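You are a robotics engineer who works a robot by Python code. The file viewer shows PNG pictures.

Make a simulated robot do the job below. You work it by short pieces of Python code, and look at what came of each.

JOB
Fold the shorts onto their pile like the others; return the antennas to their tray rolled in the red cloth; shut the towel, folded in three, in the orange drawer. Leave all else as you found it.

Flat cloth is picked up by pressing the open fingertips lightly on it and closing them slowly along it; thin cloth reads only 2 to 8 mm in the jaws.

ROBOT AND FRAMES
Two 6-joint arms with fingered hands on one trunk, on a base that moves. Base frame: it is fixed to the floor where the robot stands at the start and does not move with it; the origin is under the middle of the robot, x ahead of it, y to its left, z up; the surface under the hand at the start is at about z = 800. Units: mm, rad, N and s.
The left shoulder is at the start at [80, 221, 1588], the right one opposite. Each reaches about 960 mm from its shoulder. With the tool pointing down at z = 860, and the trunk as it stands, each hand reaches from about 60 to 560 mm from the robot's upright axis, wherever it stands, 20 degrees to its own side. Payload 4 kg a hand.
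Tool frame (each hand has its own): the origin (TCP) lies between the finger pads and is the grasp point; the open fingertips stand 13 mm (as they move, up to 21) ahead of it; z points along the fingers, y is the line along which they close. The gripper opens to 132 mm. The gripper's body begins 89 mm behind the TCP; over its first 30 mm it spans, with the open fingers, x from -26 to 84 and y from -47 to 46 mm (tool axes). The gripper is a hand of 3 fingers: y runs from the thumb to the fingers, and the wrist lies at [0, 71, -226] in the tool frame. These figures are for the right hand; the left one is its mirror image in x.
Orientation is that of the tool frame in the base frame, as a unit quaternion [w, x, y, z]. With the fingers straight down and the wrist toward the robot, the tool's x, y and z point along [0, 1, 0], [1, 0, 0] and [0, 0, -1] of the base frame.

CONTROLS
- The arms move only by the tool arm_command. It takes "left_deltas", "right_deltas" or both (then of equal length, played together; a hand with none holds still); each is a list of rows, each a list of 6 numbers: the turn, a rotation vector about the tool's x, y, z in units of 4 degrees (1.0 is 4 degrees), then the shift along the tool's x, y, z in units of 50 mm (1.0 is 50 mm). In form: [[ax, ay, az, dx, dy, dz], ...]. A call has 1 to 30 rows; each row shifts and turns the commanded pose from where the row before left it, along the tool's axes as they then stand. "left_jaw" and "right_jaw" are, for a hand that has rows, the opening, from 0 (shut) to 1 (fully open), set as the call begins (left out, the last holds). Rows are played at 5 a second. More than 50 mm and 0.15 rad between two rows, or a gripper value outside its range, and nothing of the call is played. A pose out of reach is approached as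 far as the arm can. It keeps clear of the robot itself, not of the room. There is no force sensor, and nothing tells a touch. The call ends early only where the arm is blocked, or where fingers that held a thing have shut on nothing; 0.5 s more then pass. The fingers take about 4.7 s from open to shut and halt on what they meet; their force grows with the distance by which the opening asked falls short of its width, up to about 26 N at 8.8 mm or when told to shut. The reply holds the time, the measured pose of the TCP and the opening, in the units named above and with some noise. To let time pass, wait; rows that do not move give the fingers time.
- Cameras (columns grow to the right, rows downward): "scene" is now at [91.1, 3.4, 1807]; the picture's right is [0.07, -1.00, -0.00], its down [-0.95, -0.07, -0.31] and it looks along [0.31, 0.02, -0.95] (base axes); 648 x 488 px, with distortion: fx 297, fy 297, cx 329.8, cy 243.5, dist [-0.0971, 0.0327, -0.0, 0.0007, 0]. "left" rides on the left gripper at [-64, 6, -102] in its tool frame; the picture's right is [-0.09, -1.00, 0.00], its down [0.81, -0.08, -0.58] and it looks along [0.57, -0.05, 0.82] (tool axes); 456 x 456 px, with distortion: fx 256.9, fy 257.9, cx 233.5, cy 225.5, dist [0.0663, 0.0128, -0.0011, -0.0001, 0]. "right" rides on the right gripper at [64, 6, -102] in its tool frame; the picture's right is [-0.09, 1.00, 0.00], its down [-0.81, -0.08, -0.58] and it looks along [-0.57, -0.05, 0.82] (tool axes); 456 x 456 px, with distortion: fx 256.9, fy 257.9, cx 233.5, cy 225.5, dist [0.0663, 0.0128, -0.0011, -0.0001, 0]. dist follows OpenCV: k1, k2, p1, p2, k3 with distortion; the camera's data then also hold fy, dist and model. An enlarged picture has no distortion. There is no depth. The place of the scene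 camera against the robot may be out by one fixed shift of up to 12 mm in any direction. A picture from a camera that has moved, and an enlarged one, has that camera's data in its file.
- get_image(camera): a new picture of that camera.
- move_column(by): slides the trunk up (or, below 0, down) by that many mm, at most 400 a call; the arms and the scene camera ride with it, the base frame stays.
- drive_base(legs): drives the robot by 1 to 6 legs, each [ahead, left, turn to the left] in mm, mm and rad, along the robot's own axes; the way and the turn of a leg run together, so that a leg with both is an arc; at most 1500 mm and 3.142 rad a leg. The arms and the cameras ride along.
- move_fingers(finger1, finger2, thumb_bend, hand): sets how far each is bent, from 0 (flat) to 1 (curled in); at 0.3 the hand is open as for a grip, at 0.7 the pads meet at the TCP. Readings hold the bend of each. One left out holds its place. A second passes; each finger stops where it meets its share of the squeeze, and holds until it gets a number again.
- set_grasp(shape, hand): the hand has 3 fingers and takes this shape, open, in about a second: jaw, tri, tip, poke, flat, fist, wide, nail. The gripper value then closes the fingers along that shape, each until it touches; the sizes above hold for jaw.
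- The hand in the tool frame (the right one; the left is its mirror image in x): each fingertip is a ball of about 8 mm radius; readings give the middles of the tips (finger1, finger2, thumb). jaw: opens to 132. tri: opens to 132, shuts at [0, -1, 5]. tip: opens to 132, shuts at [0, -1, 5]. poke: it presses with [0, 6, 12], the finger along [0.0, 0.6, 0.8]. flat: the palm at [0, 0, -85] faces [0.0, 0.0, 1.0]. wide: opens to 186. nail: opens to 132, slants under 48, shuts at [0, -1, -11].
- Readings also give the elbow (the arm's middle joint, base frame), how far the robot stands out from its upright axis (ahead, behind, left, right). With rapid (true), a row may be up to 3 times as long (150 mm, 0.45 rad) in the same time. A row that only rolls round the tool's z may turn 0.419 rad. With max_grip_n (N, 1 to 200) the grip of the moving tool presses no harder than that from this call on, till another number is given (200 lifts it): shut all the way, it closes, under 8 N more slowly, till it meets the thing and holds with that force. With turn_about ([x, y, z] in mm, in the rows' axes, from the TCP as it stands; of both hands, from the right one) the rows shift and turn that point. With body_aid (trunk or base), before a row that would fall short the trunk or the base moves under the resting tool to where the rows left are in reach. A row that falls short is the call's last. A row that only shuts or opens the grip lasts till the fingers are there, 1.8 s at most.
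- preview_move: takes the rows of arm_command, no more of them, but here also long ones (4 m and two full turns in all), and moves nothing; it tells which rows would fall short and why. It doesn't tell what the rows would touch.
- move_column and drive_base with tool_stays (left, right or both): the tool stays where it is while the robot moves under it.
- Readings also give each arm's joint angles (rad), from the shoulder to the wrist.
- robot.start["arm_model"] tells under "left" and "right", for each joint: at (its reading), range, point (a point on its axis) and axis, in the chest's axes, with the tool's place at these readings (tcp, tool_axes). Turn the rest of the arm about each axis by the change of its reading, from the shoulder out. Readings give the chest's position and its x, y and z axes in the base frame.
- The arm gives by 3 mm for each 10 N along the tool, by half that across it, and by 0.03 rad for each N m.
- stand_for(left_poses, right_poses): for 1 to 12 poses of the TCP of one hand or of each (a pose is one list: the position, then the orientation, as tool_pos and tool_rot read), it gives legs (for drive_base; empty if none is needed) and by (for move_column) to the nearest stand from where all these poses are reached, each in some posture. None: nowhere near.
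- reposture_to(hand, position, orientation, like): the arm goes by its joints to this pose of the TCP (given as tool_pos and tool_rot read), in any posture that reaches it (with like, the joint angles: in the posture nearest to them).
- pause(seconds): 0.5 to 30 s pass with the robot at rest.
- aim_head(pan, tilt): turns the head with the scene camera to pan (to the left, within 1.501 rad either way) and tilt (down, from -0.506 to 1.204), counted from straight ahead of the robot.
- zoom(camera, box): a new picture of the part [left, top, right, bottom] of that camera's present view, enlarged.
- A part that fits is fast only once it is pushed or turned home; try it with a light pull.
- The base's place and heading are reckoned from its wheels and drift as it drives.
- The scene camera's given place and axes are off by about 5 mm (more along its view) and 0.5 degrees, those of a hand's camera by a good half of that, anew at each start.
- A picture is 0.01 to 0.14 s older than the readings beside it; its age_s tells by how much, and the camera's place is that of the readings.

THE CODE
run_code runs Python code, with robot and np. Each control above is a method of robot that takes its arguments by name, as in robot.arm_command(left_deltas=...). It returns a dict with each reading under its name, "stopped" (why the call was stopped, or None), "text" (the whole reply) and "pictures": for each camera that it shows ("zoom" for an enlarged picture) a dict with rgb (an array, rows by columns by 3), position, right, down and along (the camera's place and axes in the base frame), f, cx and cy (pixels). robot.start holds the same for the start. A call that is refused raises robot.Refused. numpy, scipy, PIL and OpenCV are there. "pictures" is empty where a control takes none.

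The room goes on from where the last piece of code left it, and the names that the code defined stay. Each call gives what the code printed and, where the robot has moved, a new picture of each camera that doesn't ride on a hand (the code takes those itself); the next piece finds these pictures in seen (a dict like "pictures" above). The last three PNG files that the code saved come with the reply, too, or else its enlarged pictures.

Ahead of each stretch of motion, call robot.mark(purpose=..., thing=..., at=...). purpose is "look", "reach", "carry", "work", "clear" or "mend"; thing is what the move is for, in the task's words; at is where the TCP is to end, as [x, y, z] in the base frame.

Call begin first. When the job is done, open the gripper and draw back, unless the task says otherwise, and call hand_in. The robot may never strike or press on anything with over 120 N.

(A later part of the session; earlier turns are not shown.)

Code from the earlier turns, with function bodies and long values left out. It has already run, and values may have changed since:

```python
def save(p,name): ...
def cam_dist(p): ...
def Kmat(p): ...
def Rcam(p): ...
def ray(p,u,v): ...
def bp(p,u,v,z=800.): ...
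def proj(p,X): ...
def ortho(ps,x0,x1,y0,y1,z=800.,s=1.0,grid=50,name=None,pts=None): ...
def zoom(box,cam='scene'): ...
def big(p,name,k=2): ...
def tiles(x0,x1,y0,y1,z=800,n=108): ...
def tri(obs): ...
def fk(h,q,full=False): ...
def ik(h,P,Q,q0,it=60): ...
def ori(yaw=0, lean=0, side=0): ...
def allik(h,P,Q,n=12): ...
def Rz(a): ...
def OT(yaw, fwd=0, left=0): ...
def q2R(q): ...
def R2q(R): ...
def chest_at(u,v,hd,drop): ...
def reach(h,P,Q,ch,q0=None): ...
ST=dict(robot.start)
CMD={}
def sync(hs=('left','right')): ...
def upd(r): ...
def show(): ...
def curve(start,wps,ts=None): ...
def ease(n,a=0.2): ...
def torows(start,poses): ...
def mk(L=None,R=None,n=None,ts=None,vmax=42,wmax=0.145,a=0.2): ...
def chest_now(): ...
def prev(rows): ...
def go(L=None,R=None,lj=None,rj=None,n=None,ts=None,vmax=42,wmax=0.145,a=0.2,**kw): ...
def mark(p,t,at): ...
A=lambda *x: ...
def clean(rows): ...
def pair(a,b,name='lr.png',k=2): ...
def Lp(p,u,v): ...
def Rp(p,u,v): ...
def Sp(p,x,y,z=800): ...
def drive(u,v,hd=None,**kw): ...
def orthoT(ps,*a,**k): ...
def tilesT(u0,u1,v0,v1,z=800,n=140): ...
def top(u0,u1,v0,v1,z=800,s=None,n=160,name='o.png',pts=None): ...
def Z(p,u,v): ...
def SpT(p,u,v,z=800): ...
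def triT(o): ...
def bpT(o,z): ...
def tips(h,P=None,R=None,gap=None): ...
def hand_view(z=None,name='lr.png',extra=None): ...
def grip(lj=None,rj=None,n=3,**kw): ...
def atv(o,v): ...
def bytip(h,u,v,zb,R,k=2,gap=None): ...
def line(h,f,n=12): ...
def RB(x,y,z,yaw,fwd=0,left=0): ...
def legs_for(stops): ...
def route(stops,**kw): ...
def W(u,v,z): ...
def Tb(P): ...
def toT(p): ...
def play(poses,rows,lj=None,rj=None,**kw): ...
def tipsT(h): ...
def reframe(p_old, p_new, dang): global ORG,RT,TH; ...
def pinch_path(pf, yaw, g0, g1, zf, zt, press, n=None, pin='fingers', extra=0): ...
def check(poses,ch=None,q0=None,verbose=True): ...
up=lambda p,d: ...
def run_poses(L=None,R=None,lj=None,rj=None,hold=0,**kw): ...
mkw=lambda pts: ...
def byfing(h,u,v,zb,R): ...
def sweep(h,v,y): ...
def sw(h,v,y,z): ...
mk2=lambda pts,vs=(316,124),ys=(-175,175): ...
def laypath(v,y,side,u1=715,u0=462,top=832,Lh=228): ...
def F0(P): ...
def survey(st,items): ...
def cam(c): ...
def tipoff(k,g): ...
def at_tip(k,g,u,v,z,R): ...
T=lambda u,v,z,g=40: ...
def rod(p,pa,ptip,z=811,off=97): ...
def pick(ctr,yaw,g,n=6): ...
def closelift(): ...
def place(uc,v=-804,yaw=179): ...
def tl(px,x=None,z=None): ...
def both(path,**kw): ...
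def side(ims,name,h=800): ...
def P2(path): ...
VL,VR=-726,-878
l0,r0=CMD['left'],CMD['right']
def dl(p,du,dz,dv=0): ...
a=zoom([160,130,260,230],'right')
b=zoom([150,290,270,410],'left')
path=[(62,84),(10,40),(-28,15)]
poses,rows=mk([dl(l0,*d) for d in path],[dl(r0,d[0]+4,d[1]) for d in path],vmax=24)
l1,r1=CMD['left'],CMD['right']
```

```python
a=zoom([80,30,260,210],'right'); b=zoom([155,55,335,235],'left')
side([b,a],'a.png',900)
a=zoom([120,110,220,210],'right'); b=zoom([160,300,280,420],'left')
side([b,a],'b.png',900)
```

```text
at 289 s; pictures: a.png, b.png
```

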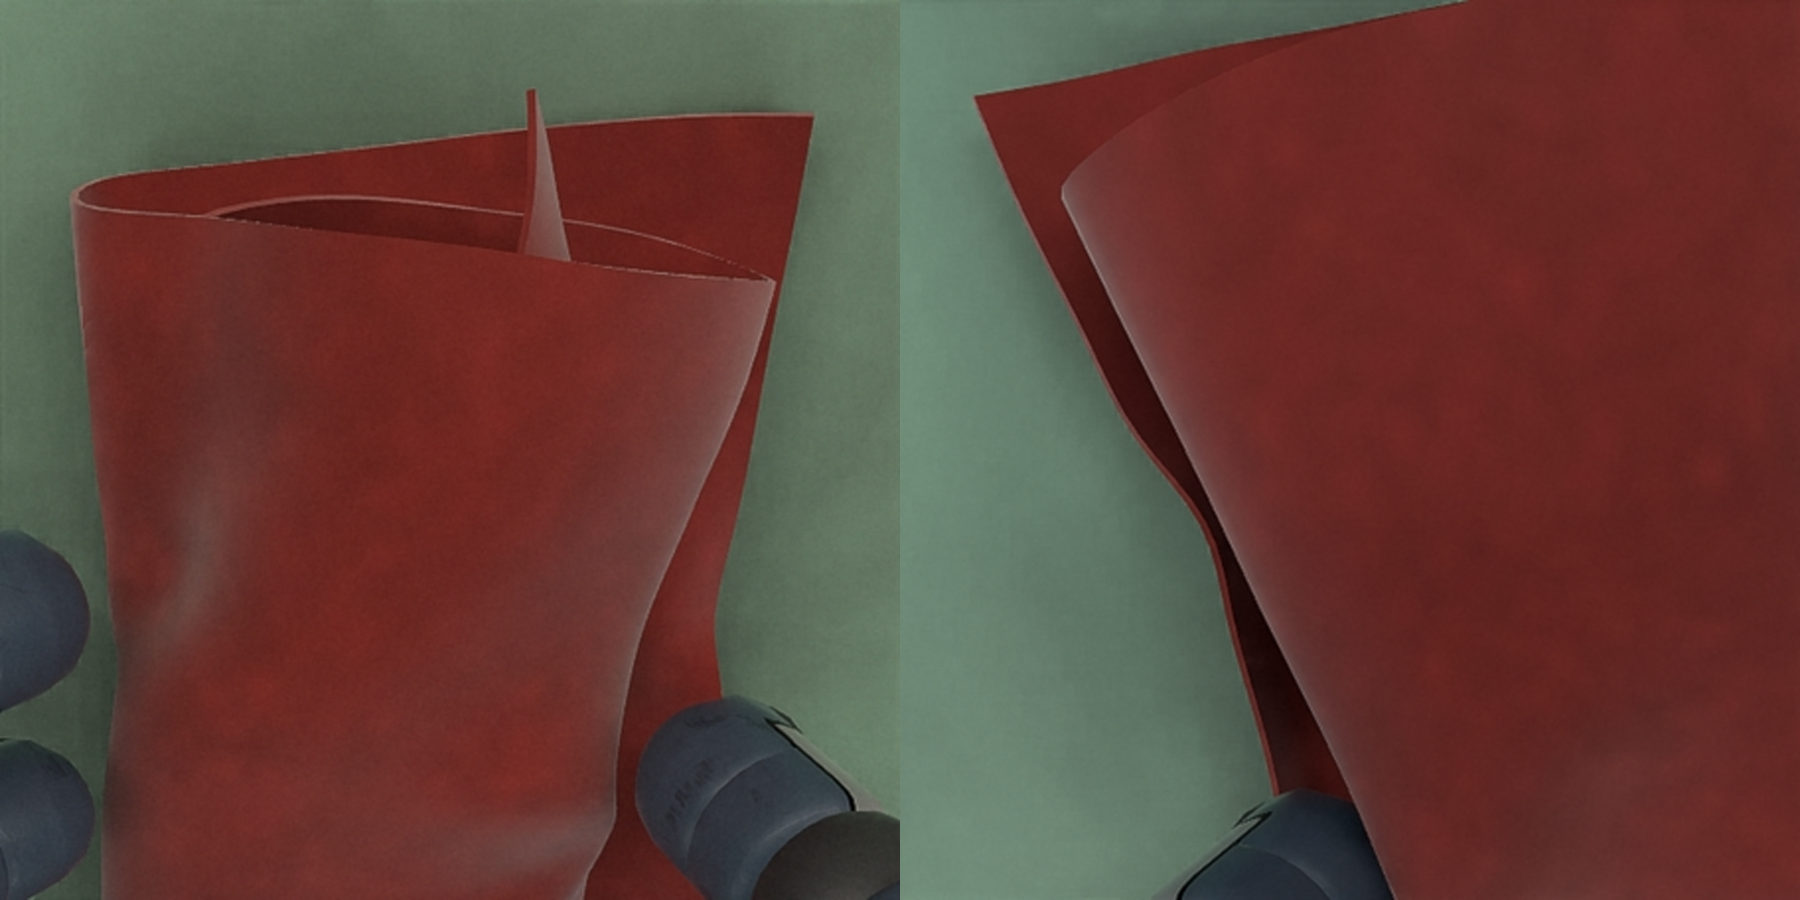

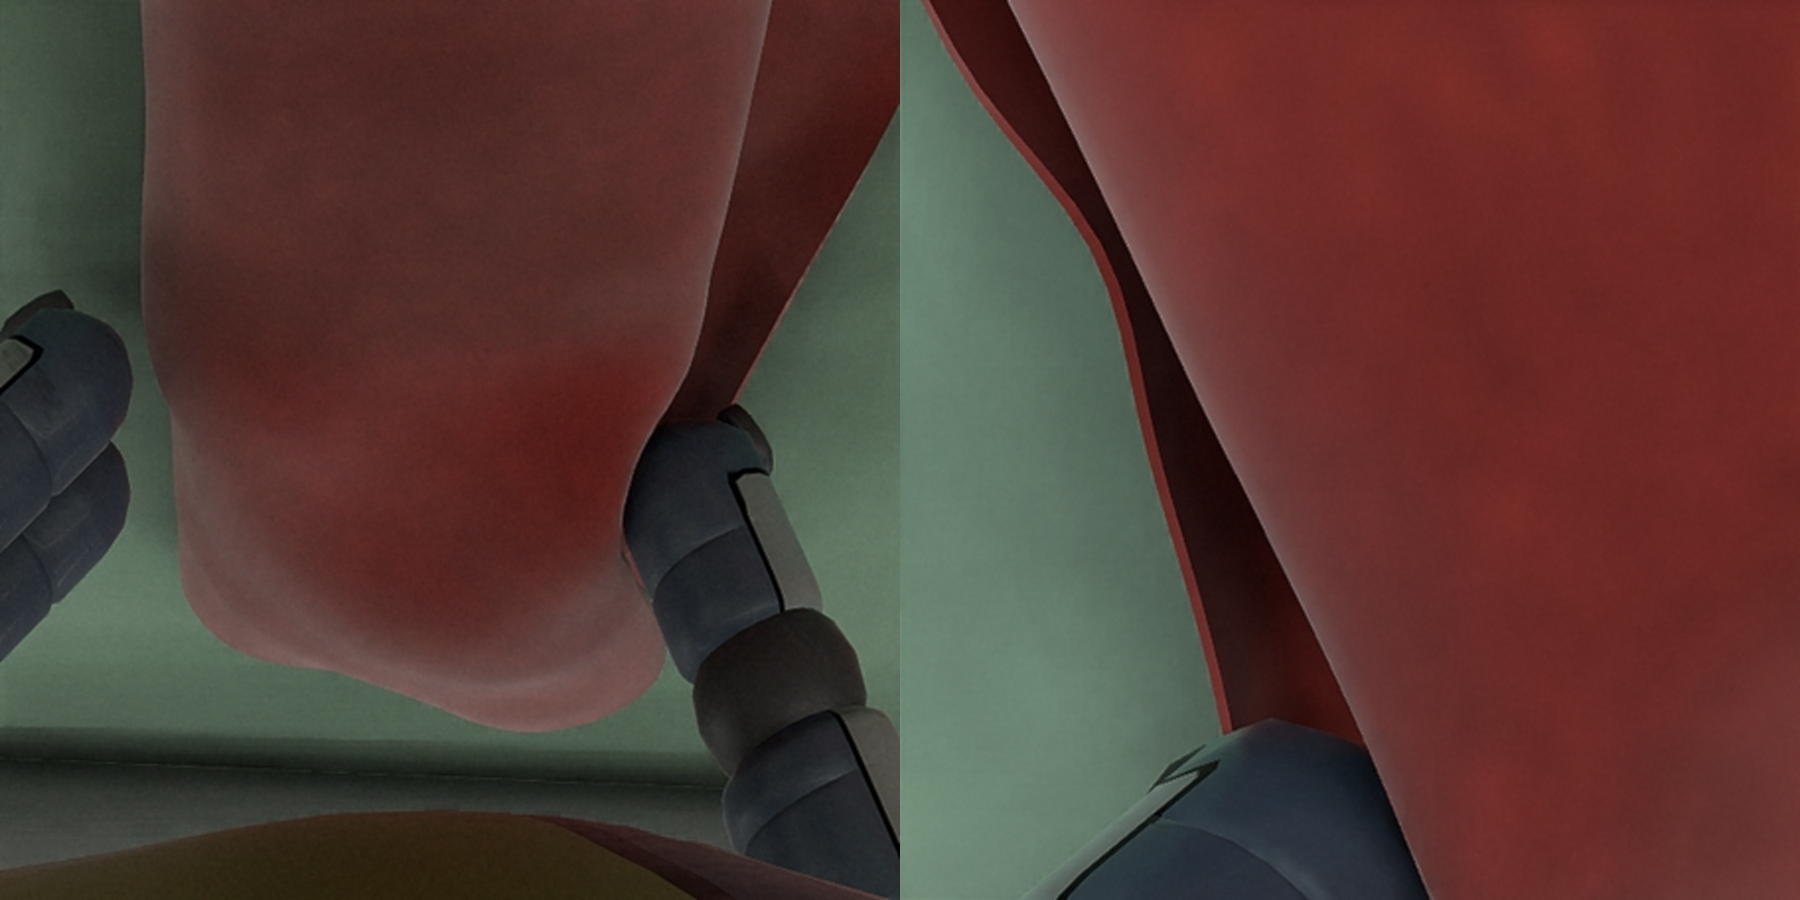

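```python
mark('look','roll of antennas: is the antenna end inside',W(205,-872,850))
Rw=[(W(120,VR,862),OT(178,-4)),(W(170,-875,872),OT(178,-22)),(W(205,-872,850),OT(178,-40))]
poses,rows=mk(None,Rw,vmax=25,wmax=.12); check(poses)
if clean(rows):
    play(poses,rows,rj=55)
    ps=hand_view()
    big(zoom([200,80,420,300],'right'),'a.png',2.5)
```

```text
right n 8 maxerr 0.1 bad [] margins [1.37 1.17 0.61 2.52 0.51 0.21] step 0.28 min|j6| 1.21 joint-table 268 end [-0.32  0.74  0.    0.65 -0.02 -1.4  -2.79]
right at [ 205.2 -872.8  848.9] err [ 0.2 -0.8 -1.1] rot 0.004 gap 54.9
at 292 s; pictures: scene, lr.png, a.png
```

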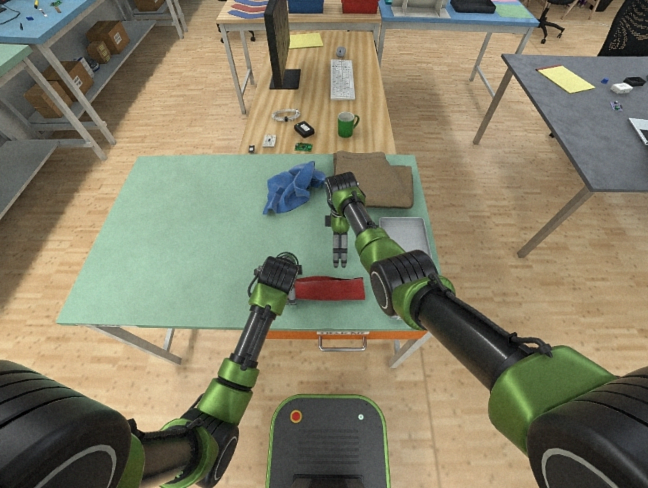

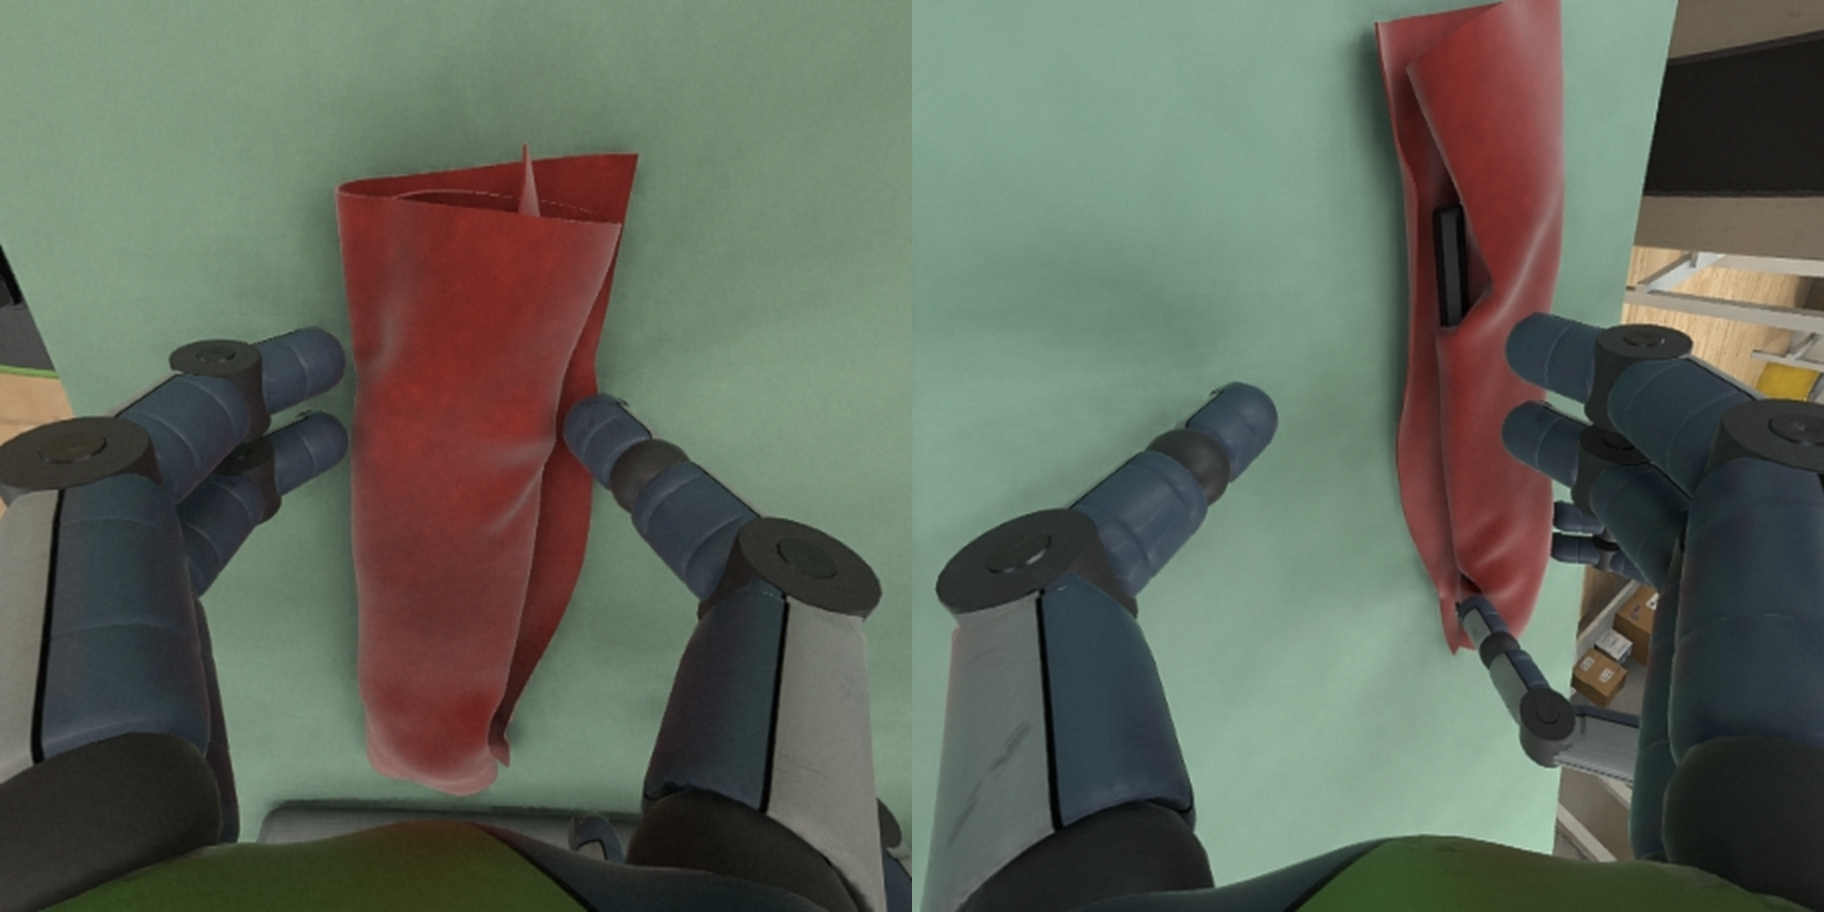

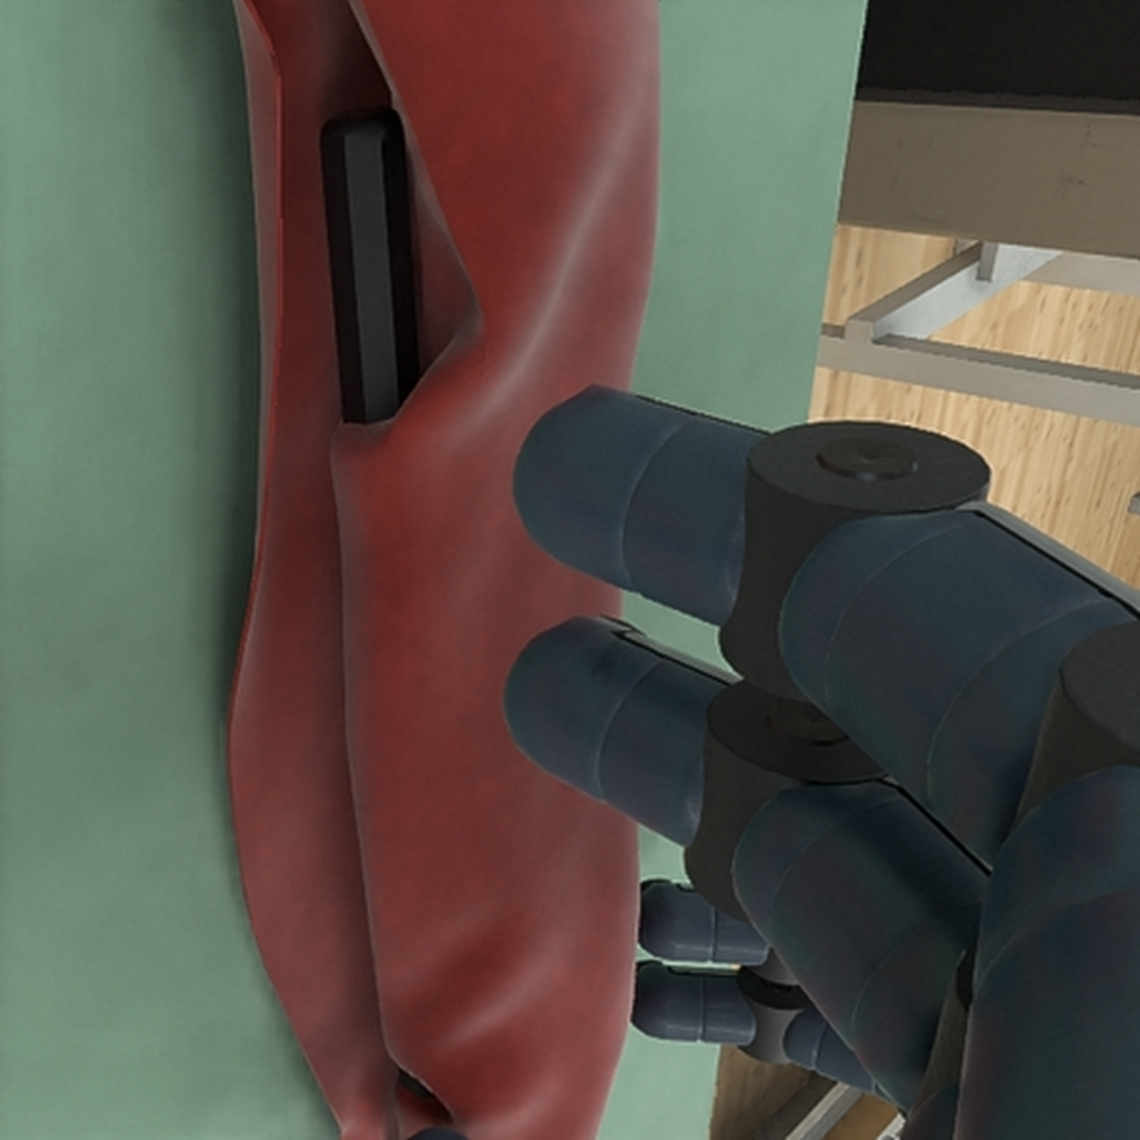

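```python
mark('mend','roll of antennas: unwind to free the antenna that pokes out',W(113,-801,815))
VM=-801
Lw=[(W(114,-722,865),OT(-178)),(W(105,-640,890),OT(-172))]
Rw=[(W(160,-835,872),OT(178,-18)),(W(114,VM,852),OT(179,0))]
poses,rows=mk(Lw,Rw,vmax=25,wmax=.11); check(poses)
if clean(rows):
    play(poses,rows,lj=33,rj=64)
    ps=hand_view(805)
```

```text
left n 8 maxerr 0.1 bad [] margins [1.55 1.01 0.52 2.62 0.78 0.1 ] step 0.07 min|j6| 1.09 joint-table 265 end [-0.1  -0.14  0.    2.04 -0.16 -1.22 -2.91]
right n 8 maxerr 0.1 bad [] margins [1.19 1.25 0.79 2.41 0.52 0.22] step 0.25 min|j6| 1.23 joint-table 278 end [-0.67  0.1   0.    1.67 -0.45 -1.23 -2.42]
arm-arm 142
left at [ 104.8 -640.5  889.6] err [-0.2 -0.5 -0.4] rot 0.001 gap 32.2
right at [ 114.1 -801.5  851.5] err [ 0.1 -0.5 -0.5] rot 0.006 gap 63.3
at 294 s; pictures: scene, lr.png
```

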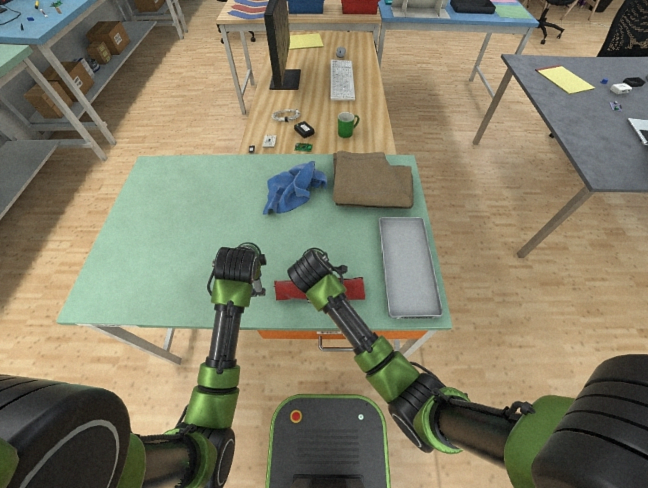

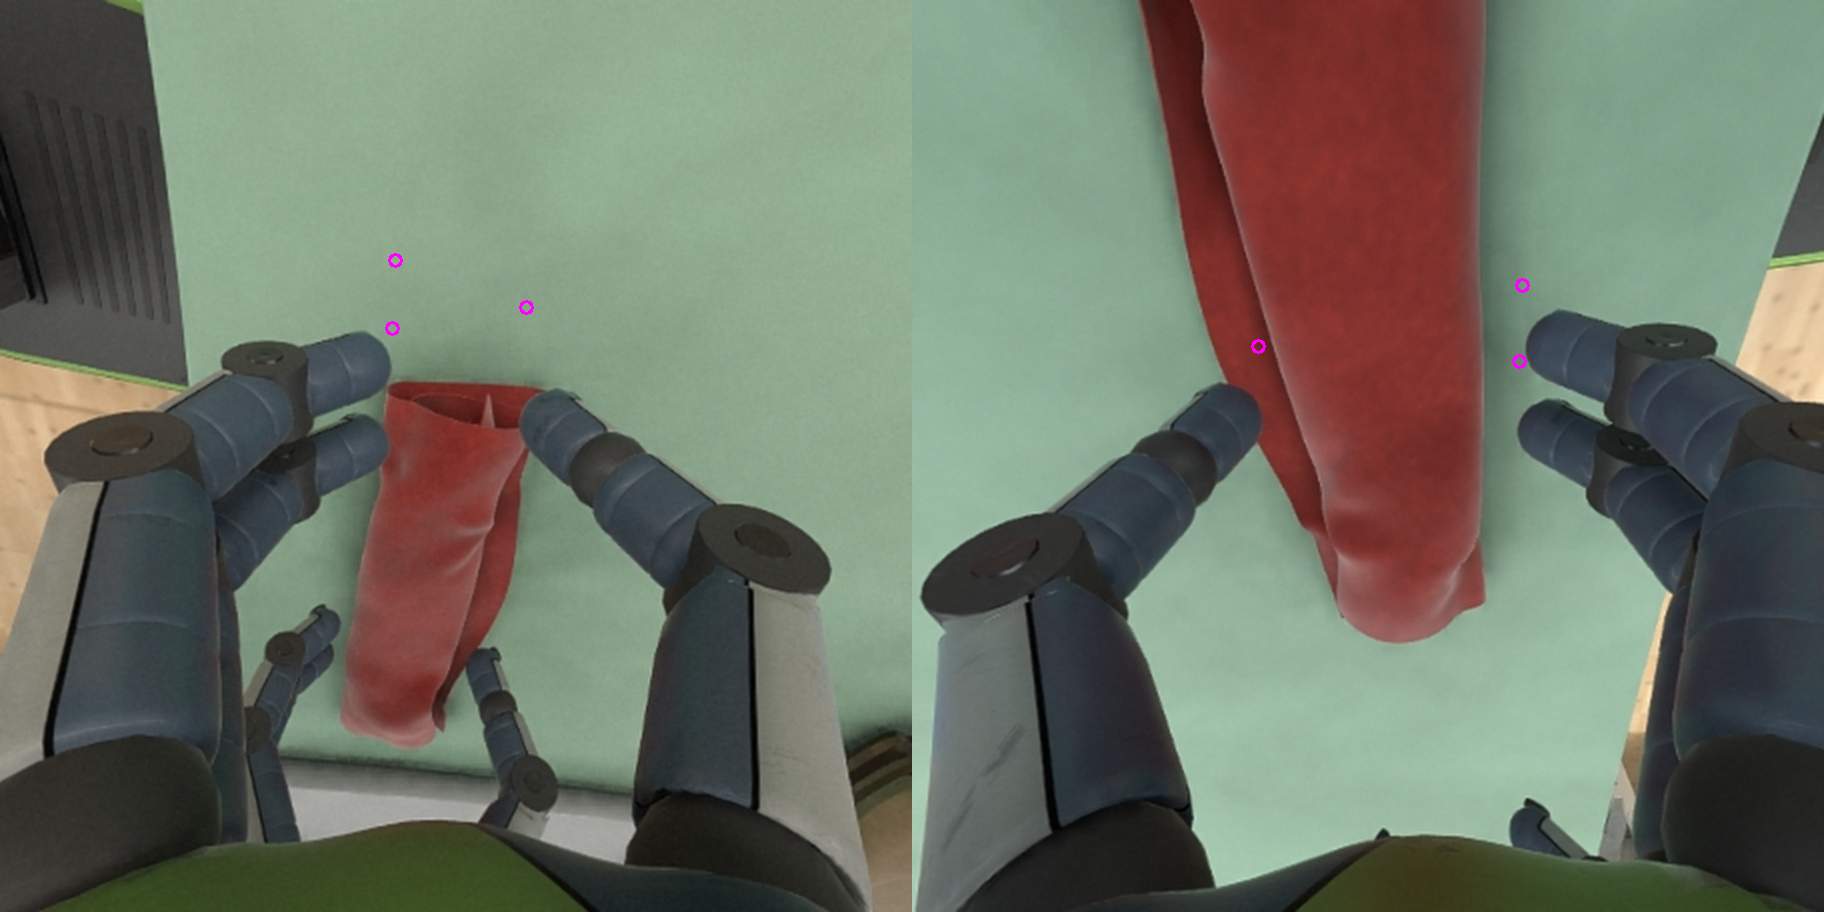

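```python
go(None,[(W(118,VM,816),OT(179))],n=4)
print(tipsT('right'))
run_poses(None,[CMD['right']]*10,rj=0,max_grip_n=4)
print(tipsT('right'),ST['time_s'])
ps=hand_view()
```

```text
right at [ 118.5 -802.4  815.3] err [ 0.5 -1.4 -0.7] rot 0.006 gap 63.3
[[  79.  -813.3  810.3]
 [  78.8 -789.6  809.2]
 [ 159.5 -803.8  811. ]]
right at [ 118.5 -802.1  817.1] err [ 0.5 -1.1  1.1] rot 0.006 gap 22.4
[[ 102.5 -813.8  811.5]
 [ 101.1 -789.2  811.2]
 [ 138.4 -803.   814.2]] 299.8
at 301 s; pictures: scene, lr.png
```

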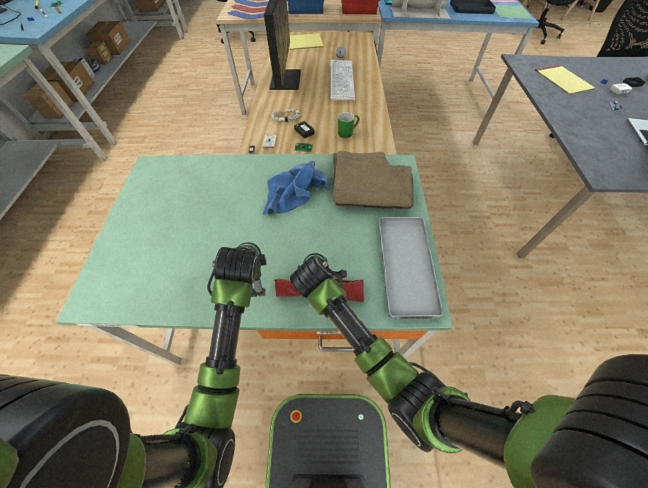

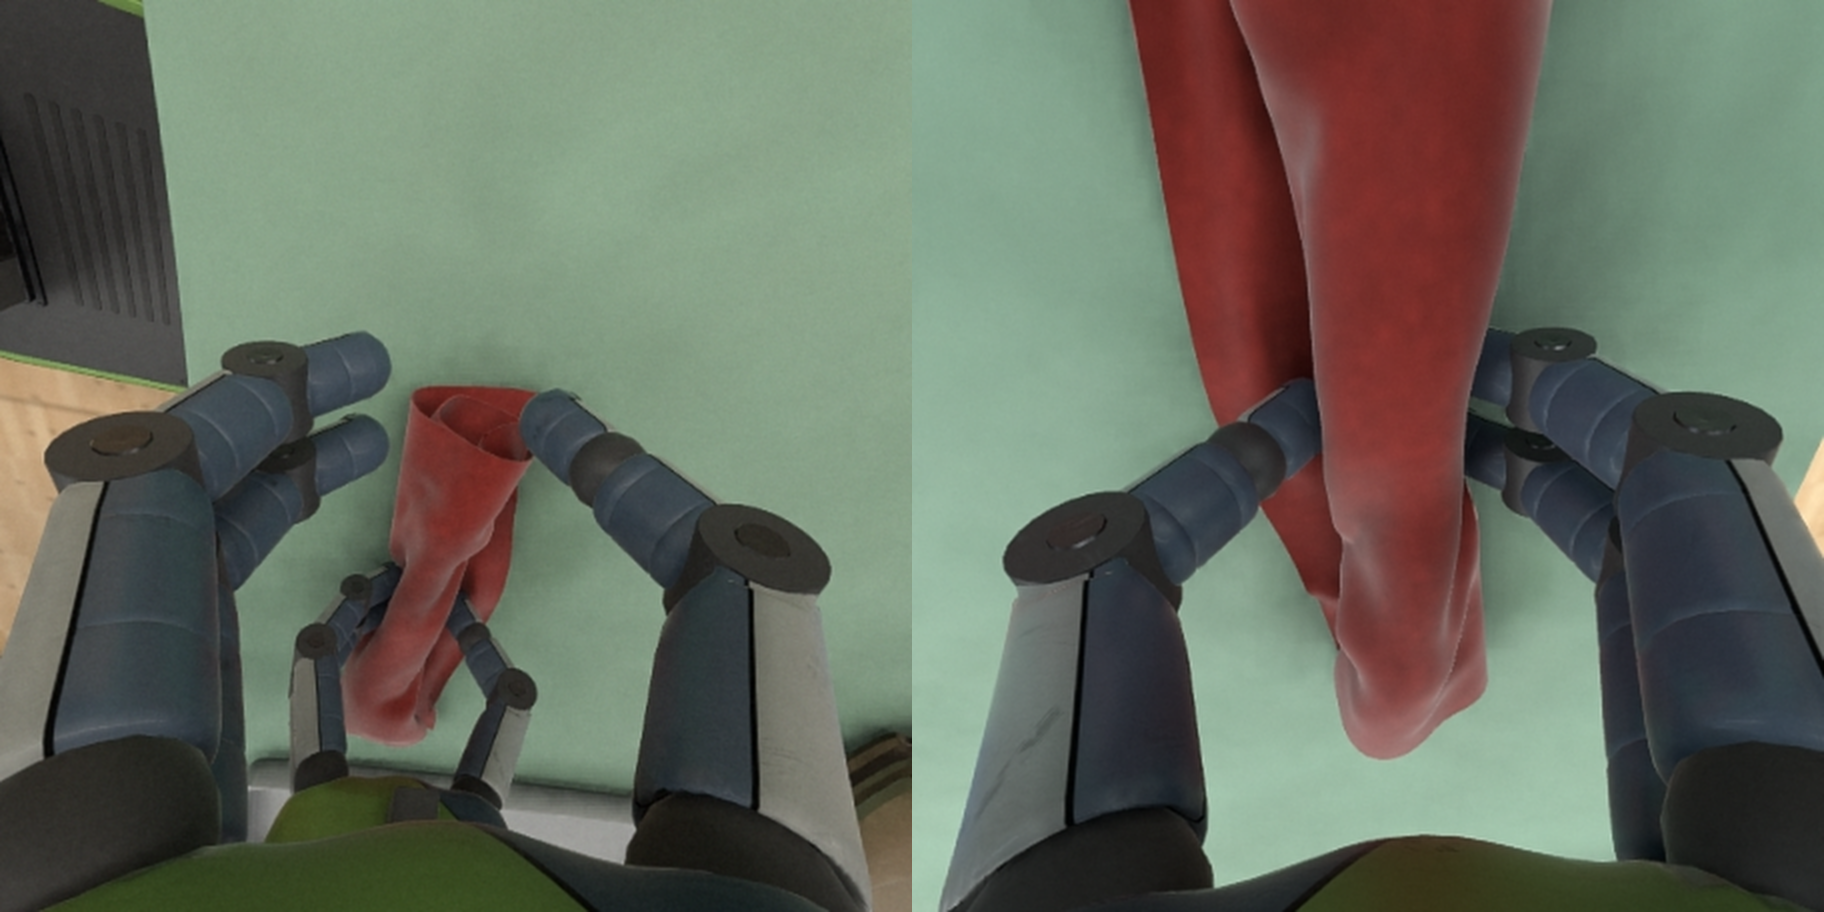

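```python
r0=CMD['right']
run_poses(None,[dl(r0,0,d) for d in(2,6,12,20,30)],rj=17,max_grip_n=4)
print(tipsT('right'))
ps=hand_view()
```

```text
right at [ 117.8 -802.4  844.9] err [-0.2 -1.4 -1.1] rot 0.005 gap 18.2
[[ 106.1 -814.1  839.7]
 [ 104.4 -789.8  840.3]
 [ 135.7 -803.2  841.8]]
at 307 s; pictures: scene, lr.png
```

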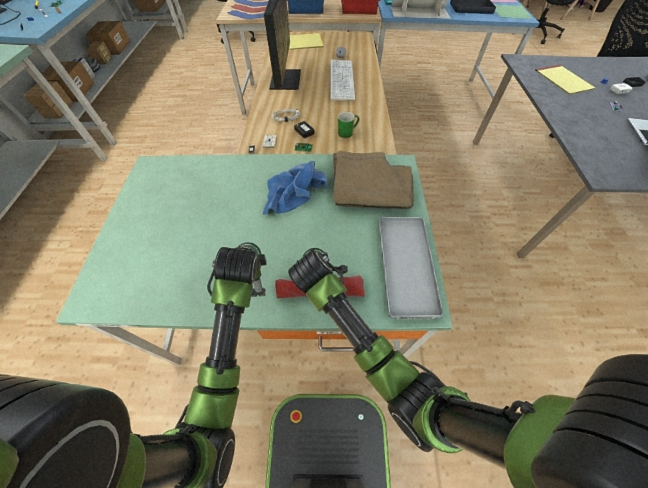

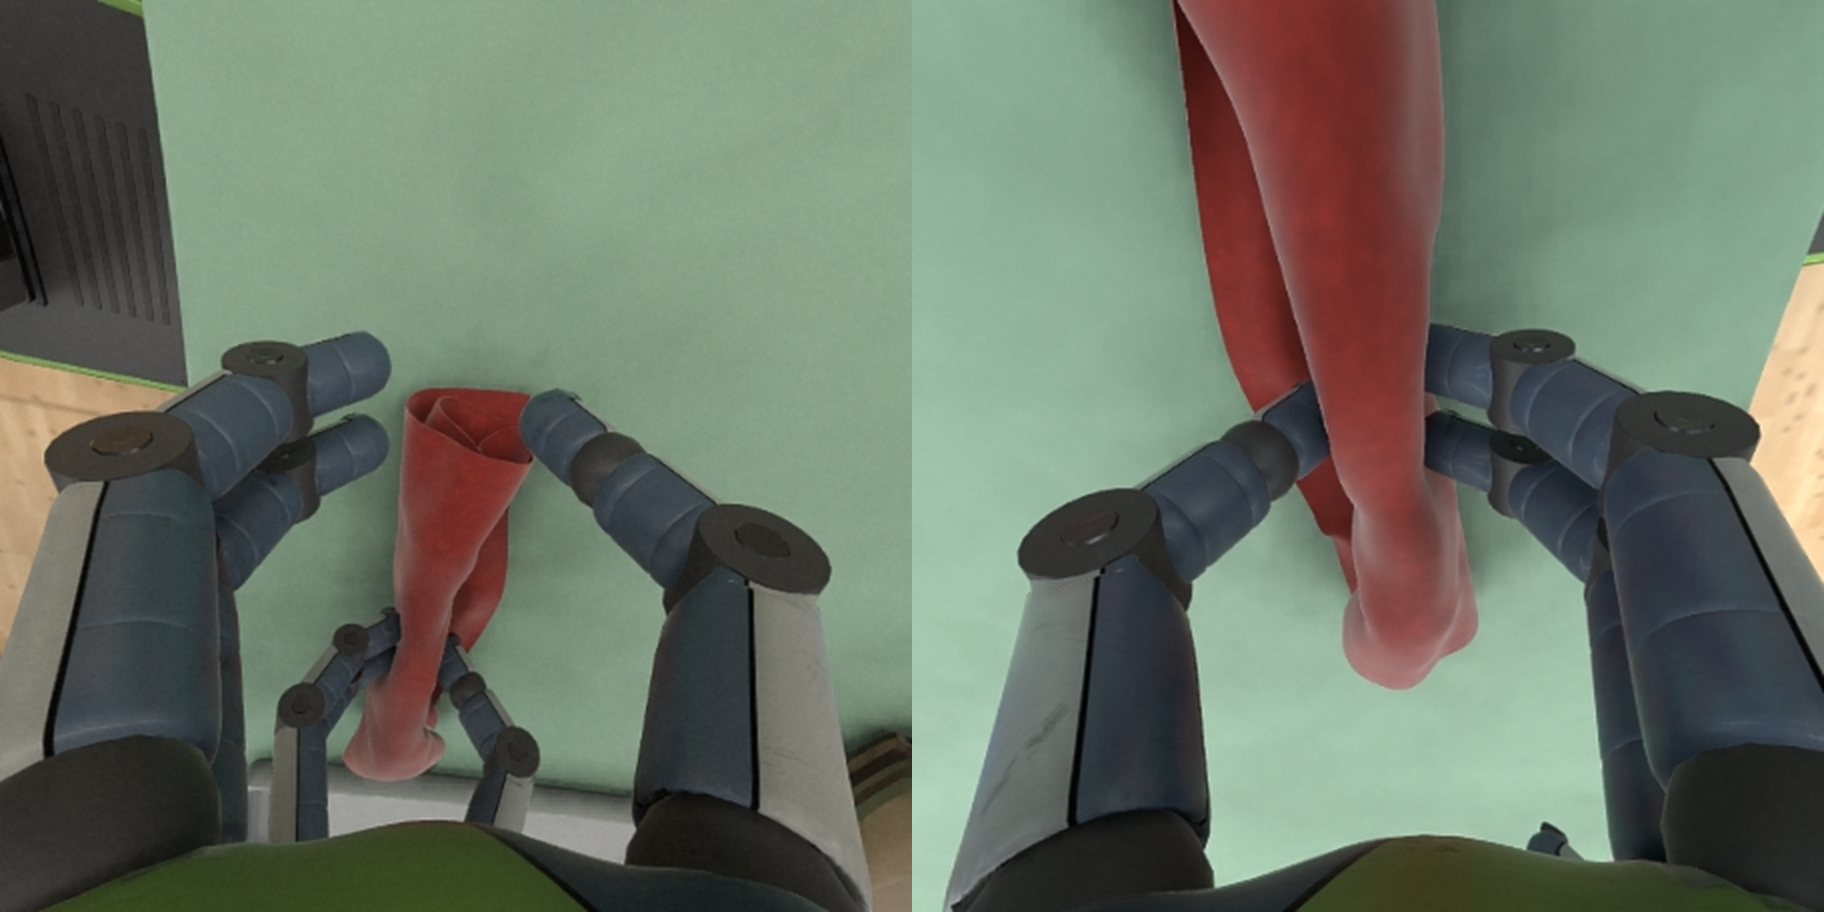

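```python
run_poses(None,[CMD['right']]*4,rj=0,max_grip_n=4)
print(tipsT('right'))
ps=hand_view()
big(zoom([160,180,290,400],'left'),'a.png',2)
```

```text
right at [ 118.  -802.3  845.3] err [-0.  -1.3 -0.7] rot 0.006 gap 11.5
[[ 109.8 -814.7  841.4]
 [ 110.  -790.2  841. ]
 [ 132.  -802.4  842.2]]
at 308 s; pictures: scene, lr.png, a.png
```

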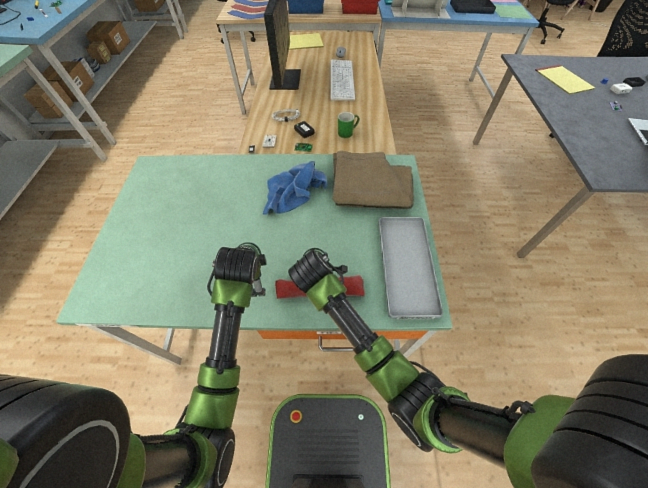

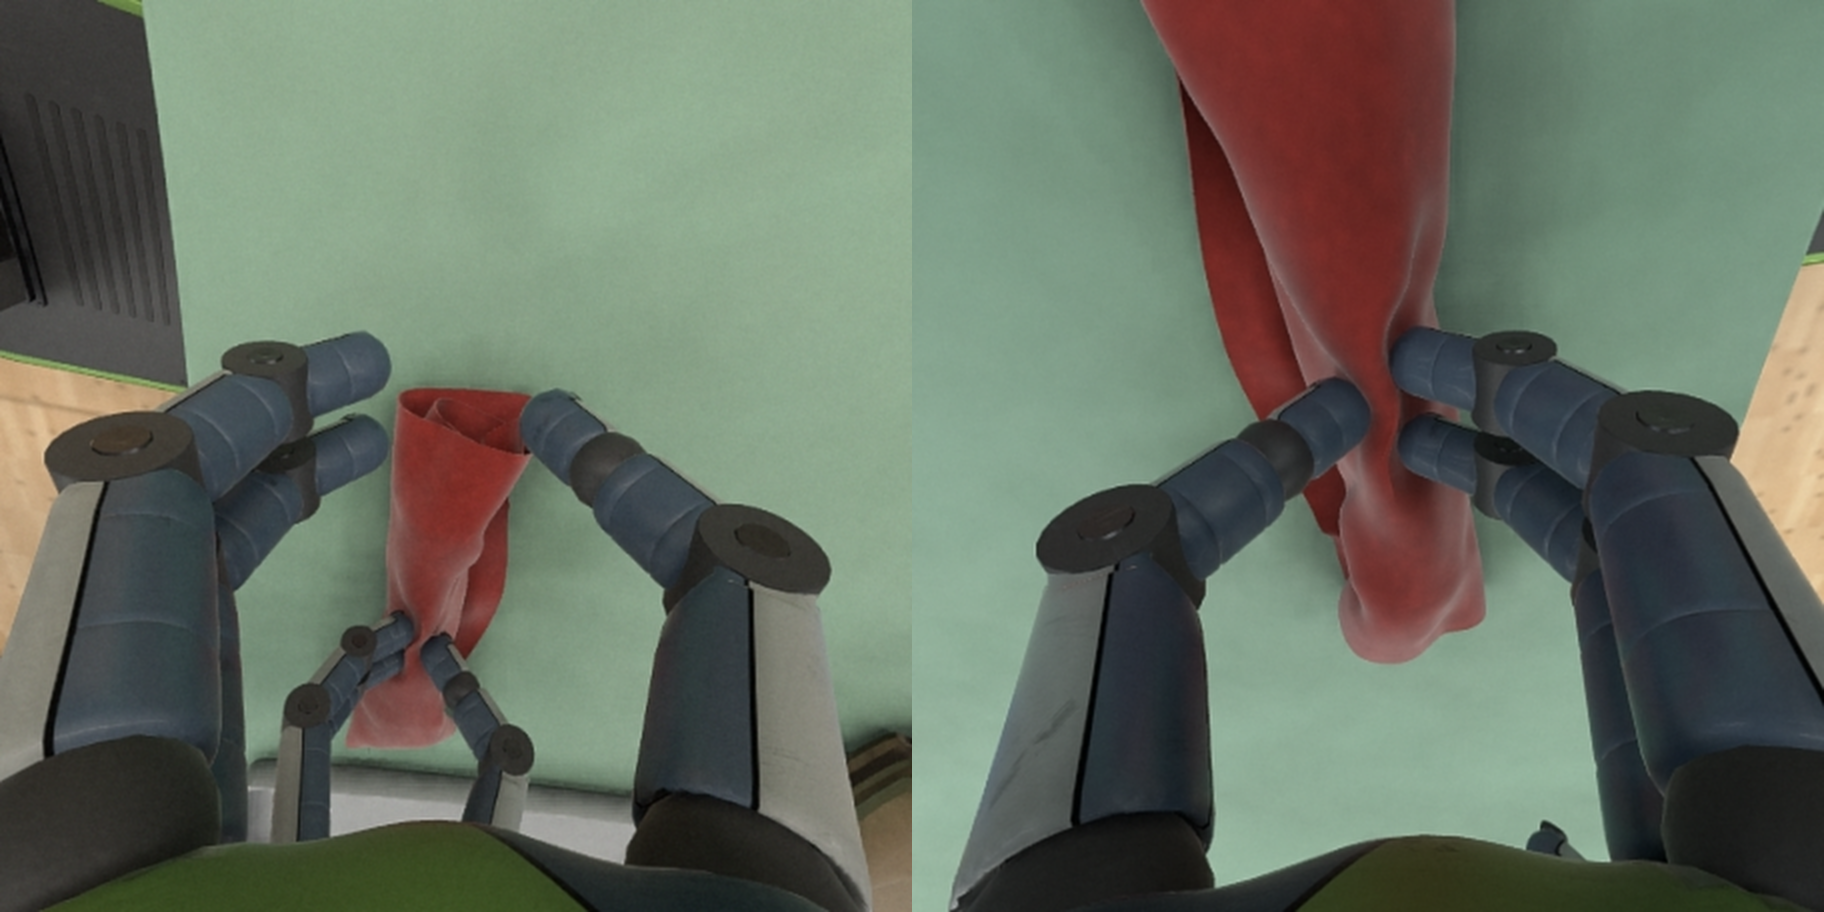

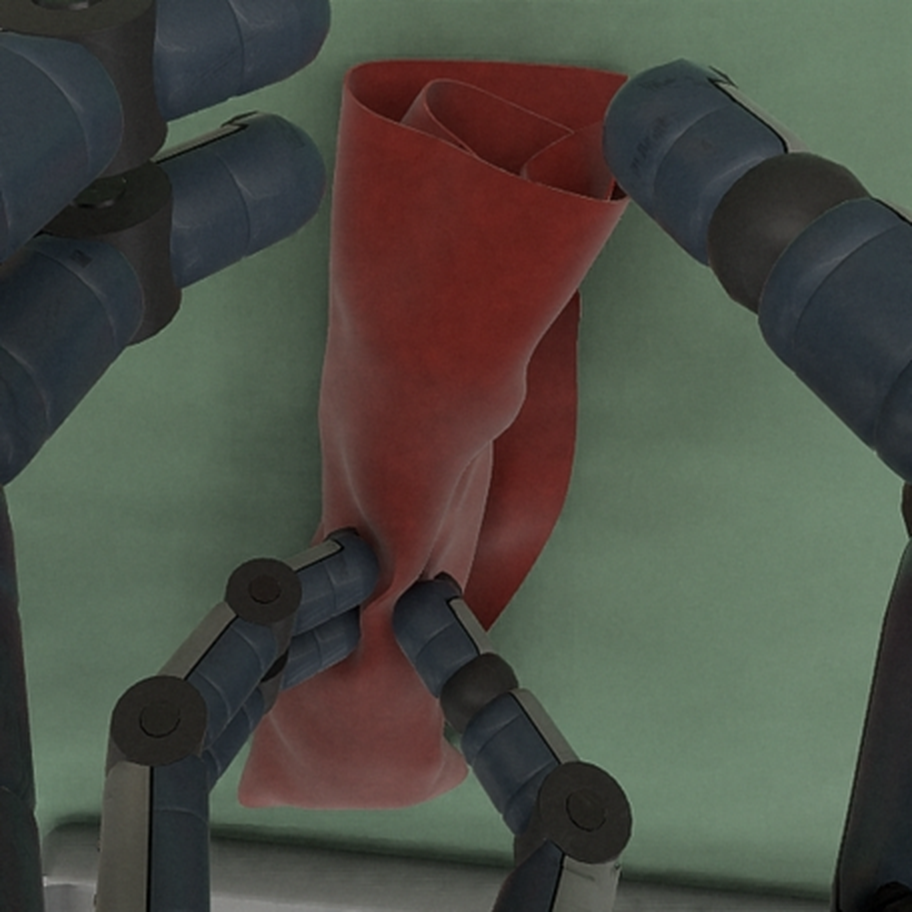

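```python
run_poses(None,[dl(r0,2,d) for d in(30,30,29,26,21,16,14)],rj=44,max_grip_n=200)
print(tipsT('right'))
ps0=hand_view(name='a.png')
run_poses(None,[CMD['right']]*12,rj=0,max_grip_n=5)
print(tipsT('right'),ST['time_s'])
ps=hand_view()
```

```text
right at [ 120.1 -802.1  828.8] err [ 0.1 -1.1 -1.2] rot 0.006 gap 44.8
[[  89.7 -813.5  824.3]
 [  90.1 -788.8  823.5]
 [ 151.3 -802.2  825.2]]
right at [ 120.  -801.9  829.2] err [ 0.  -0.9 -0.8] rot 0.005 gap 7.6
[[ 108.  -813.   823.2]
 [ 107.1 -790.2  823.2]
 [ 136.6 -802.5  824.1]] 315.1
at 315 s; pictures: scene, a.png, lr.png
```

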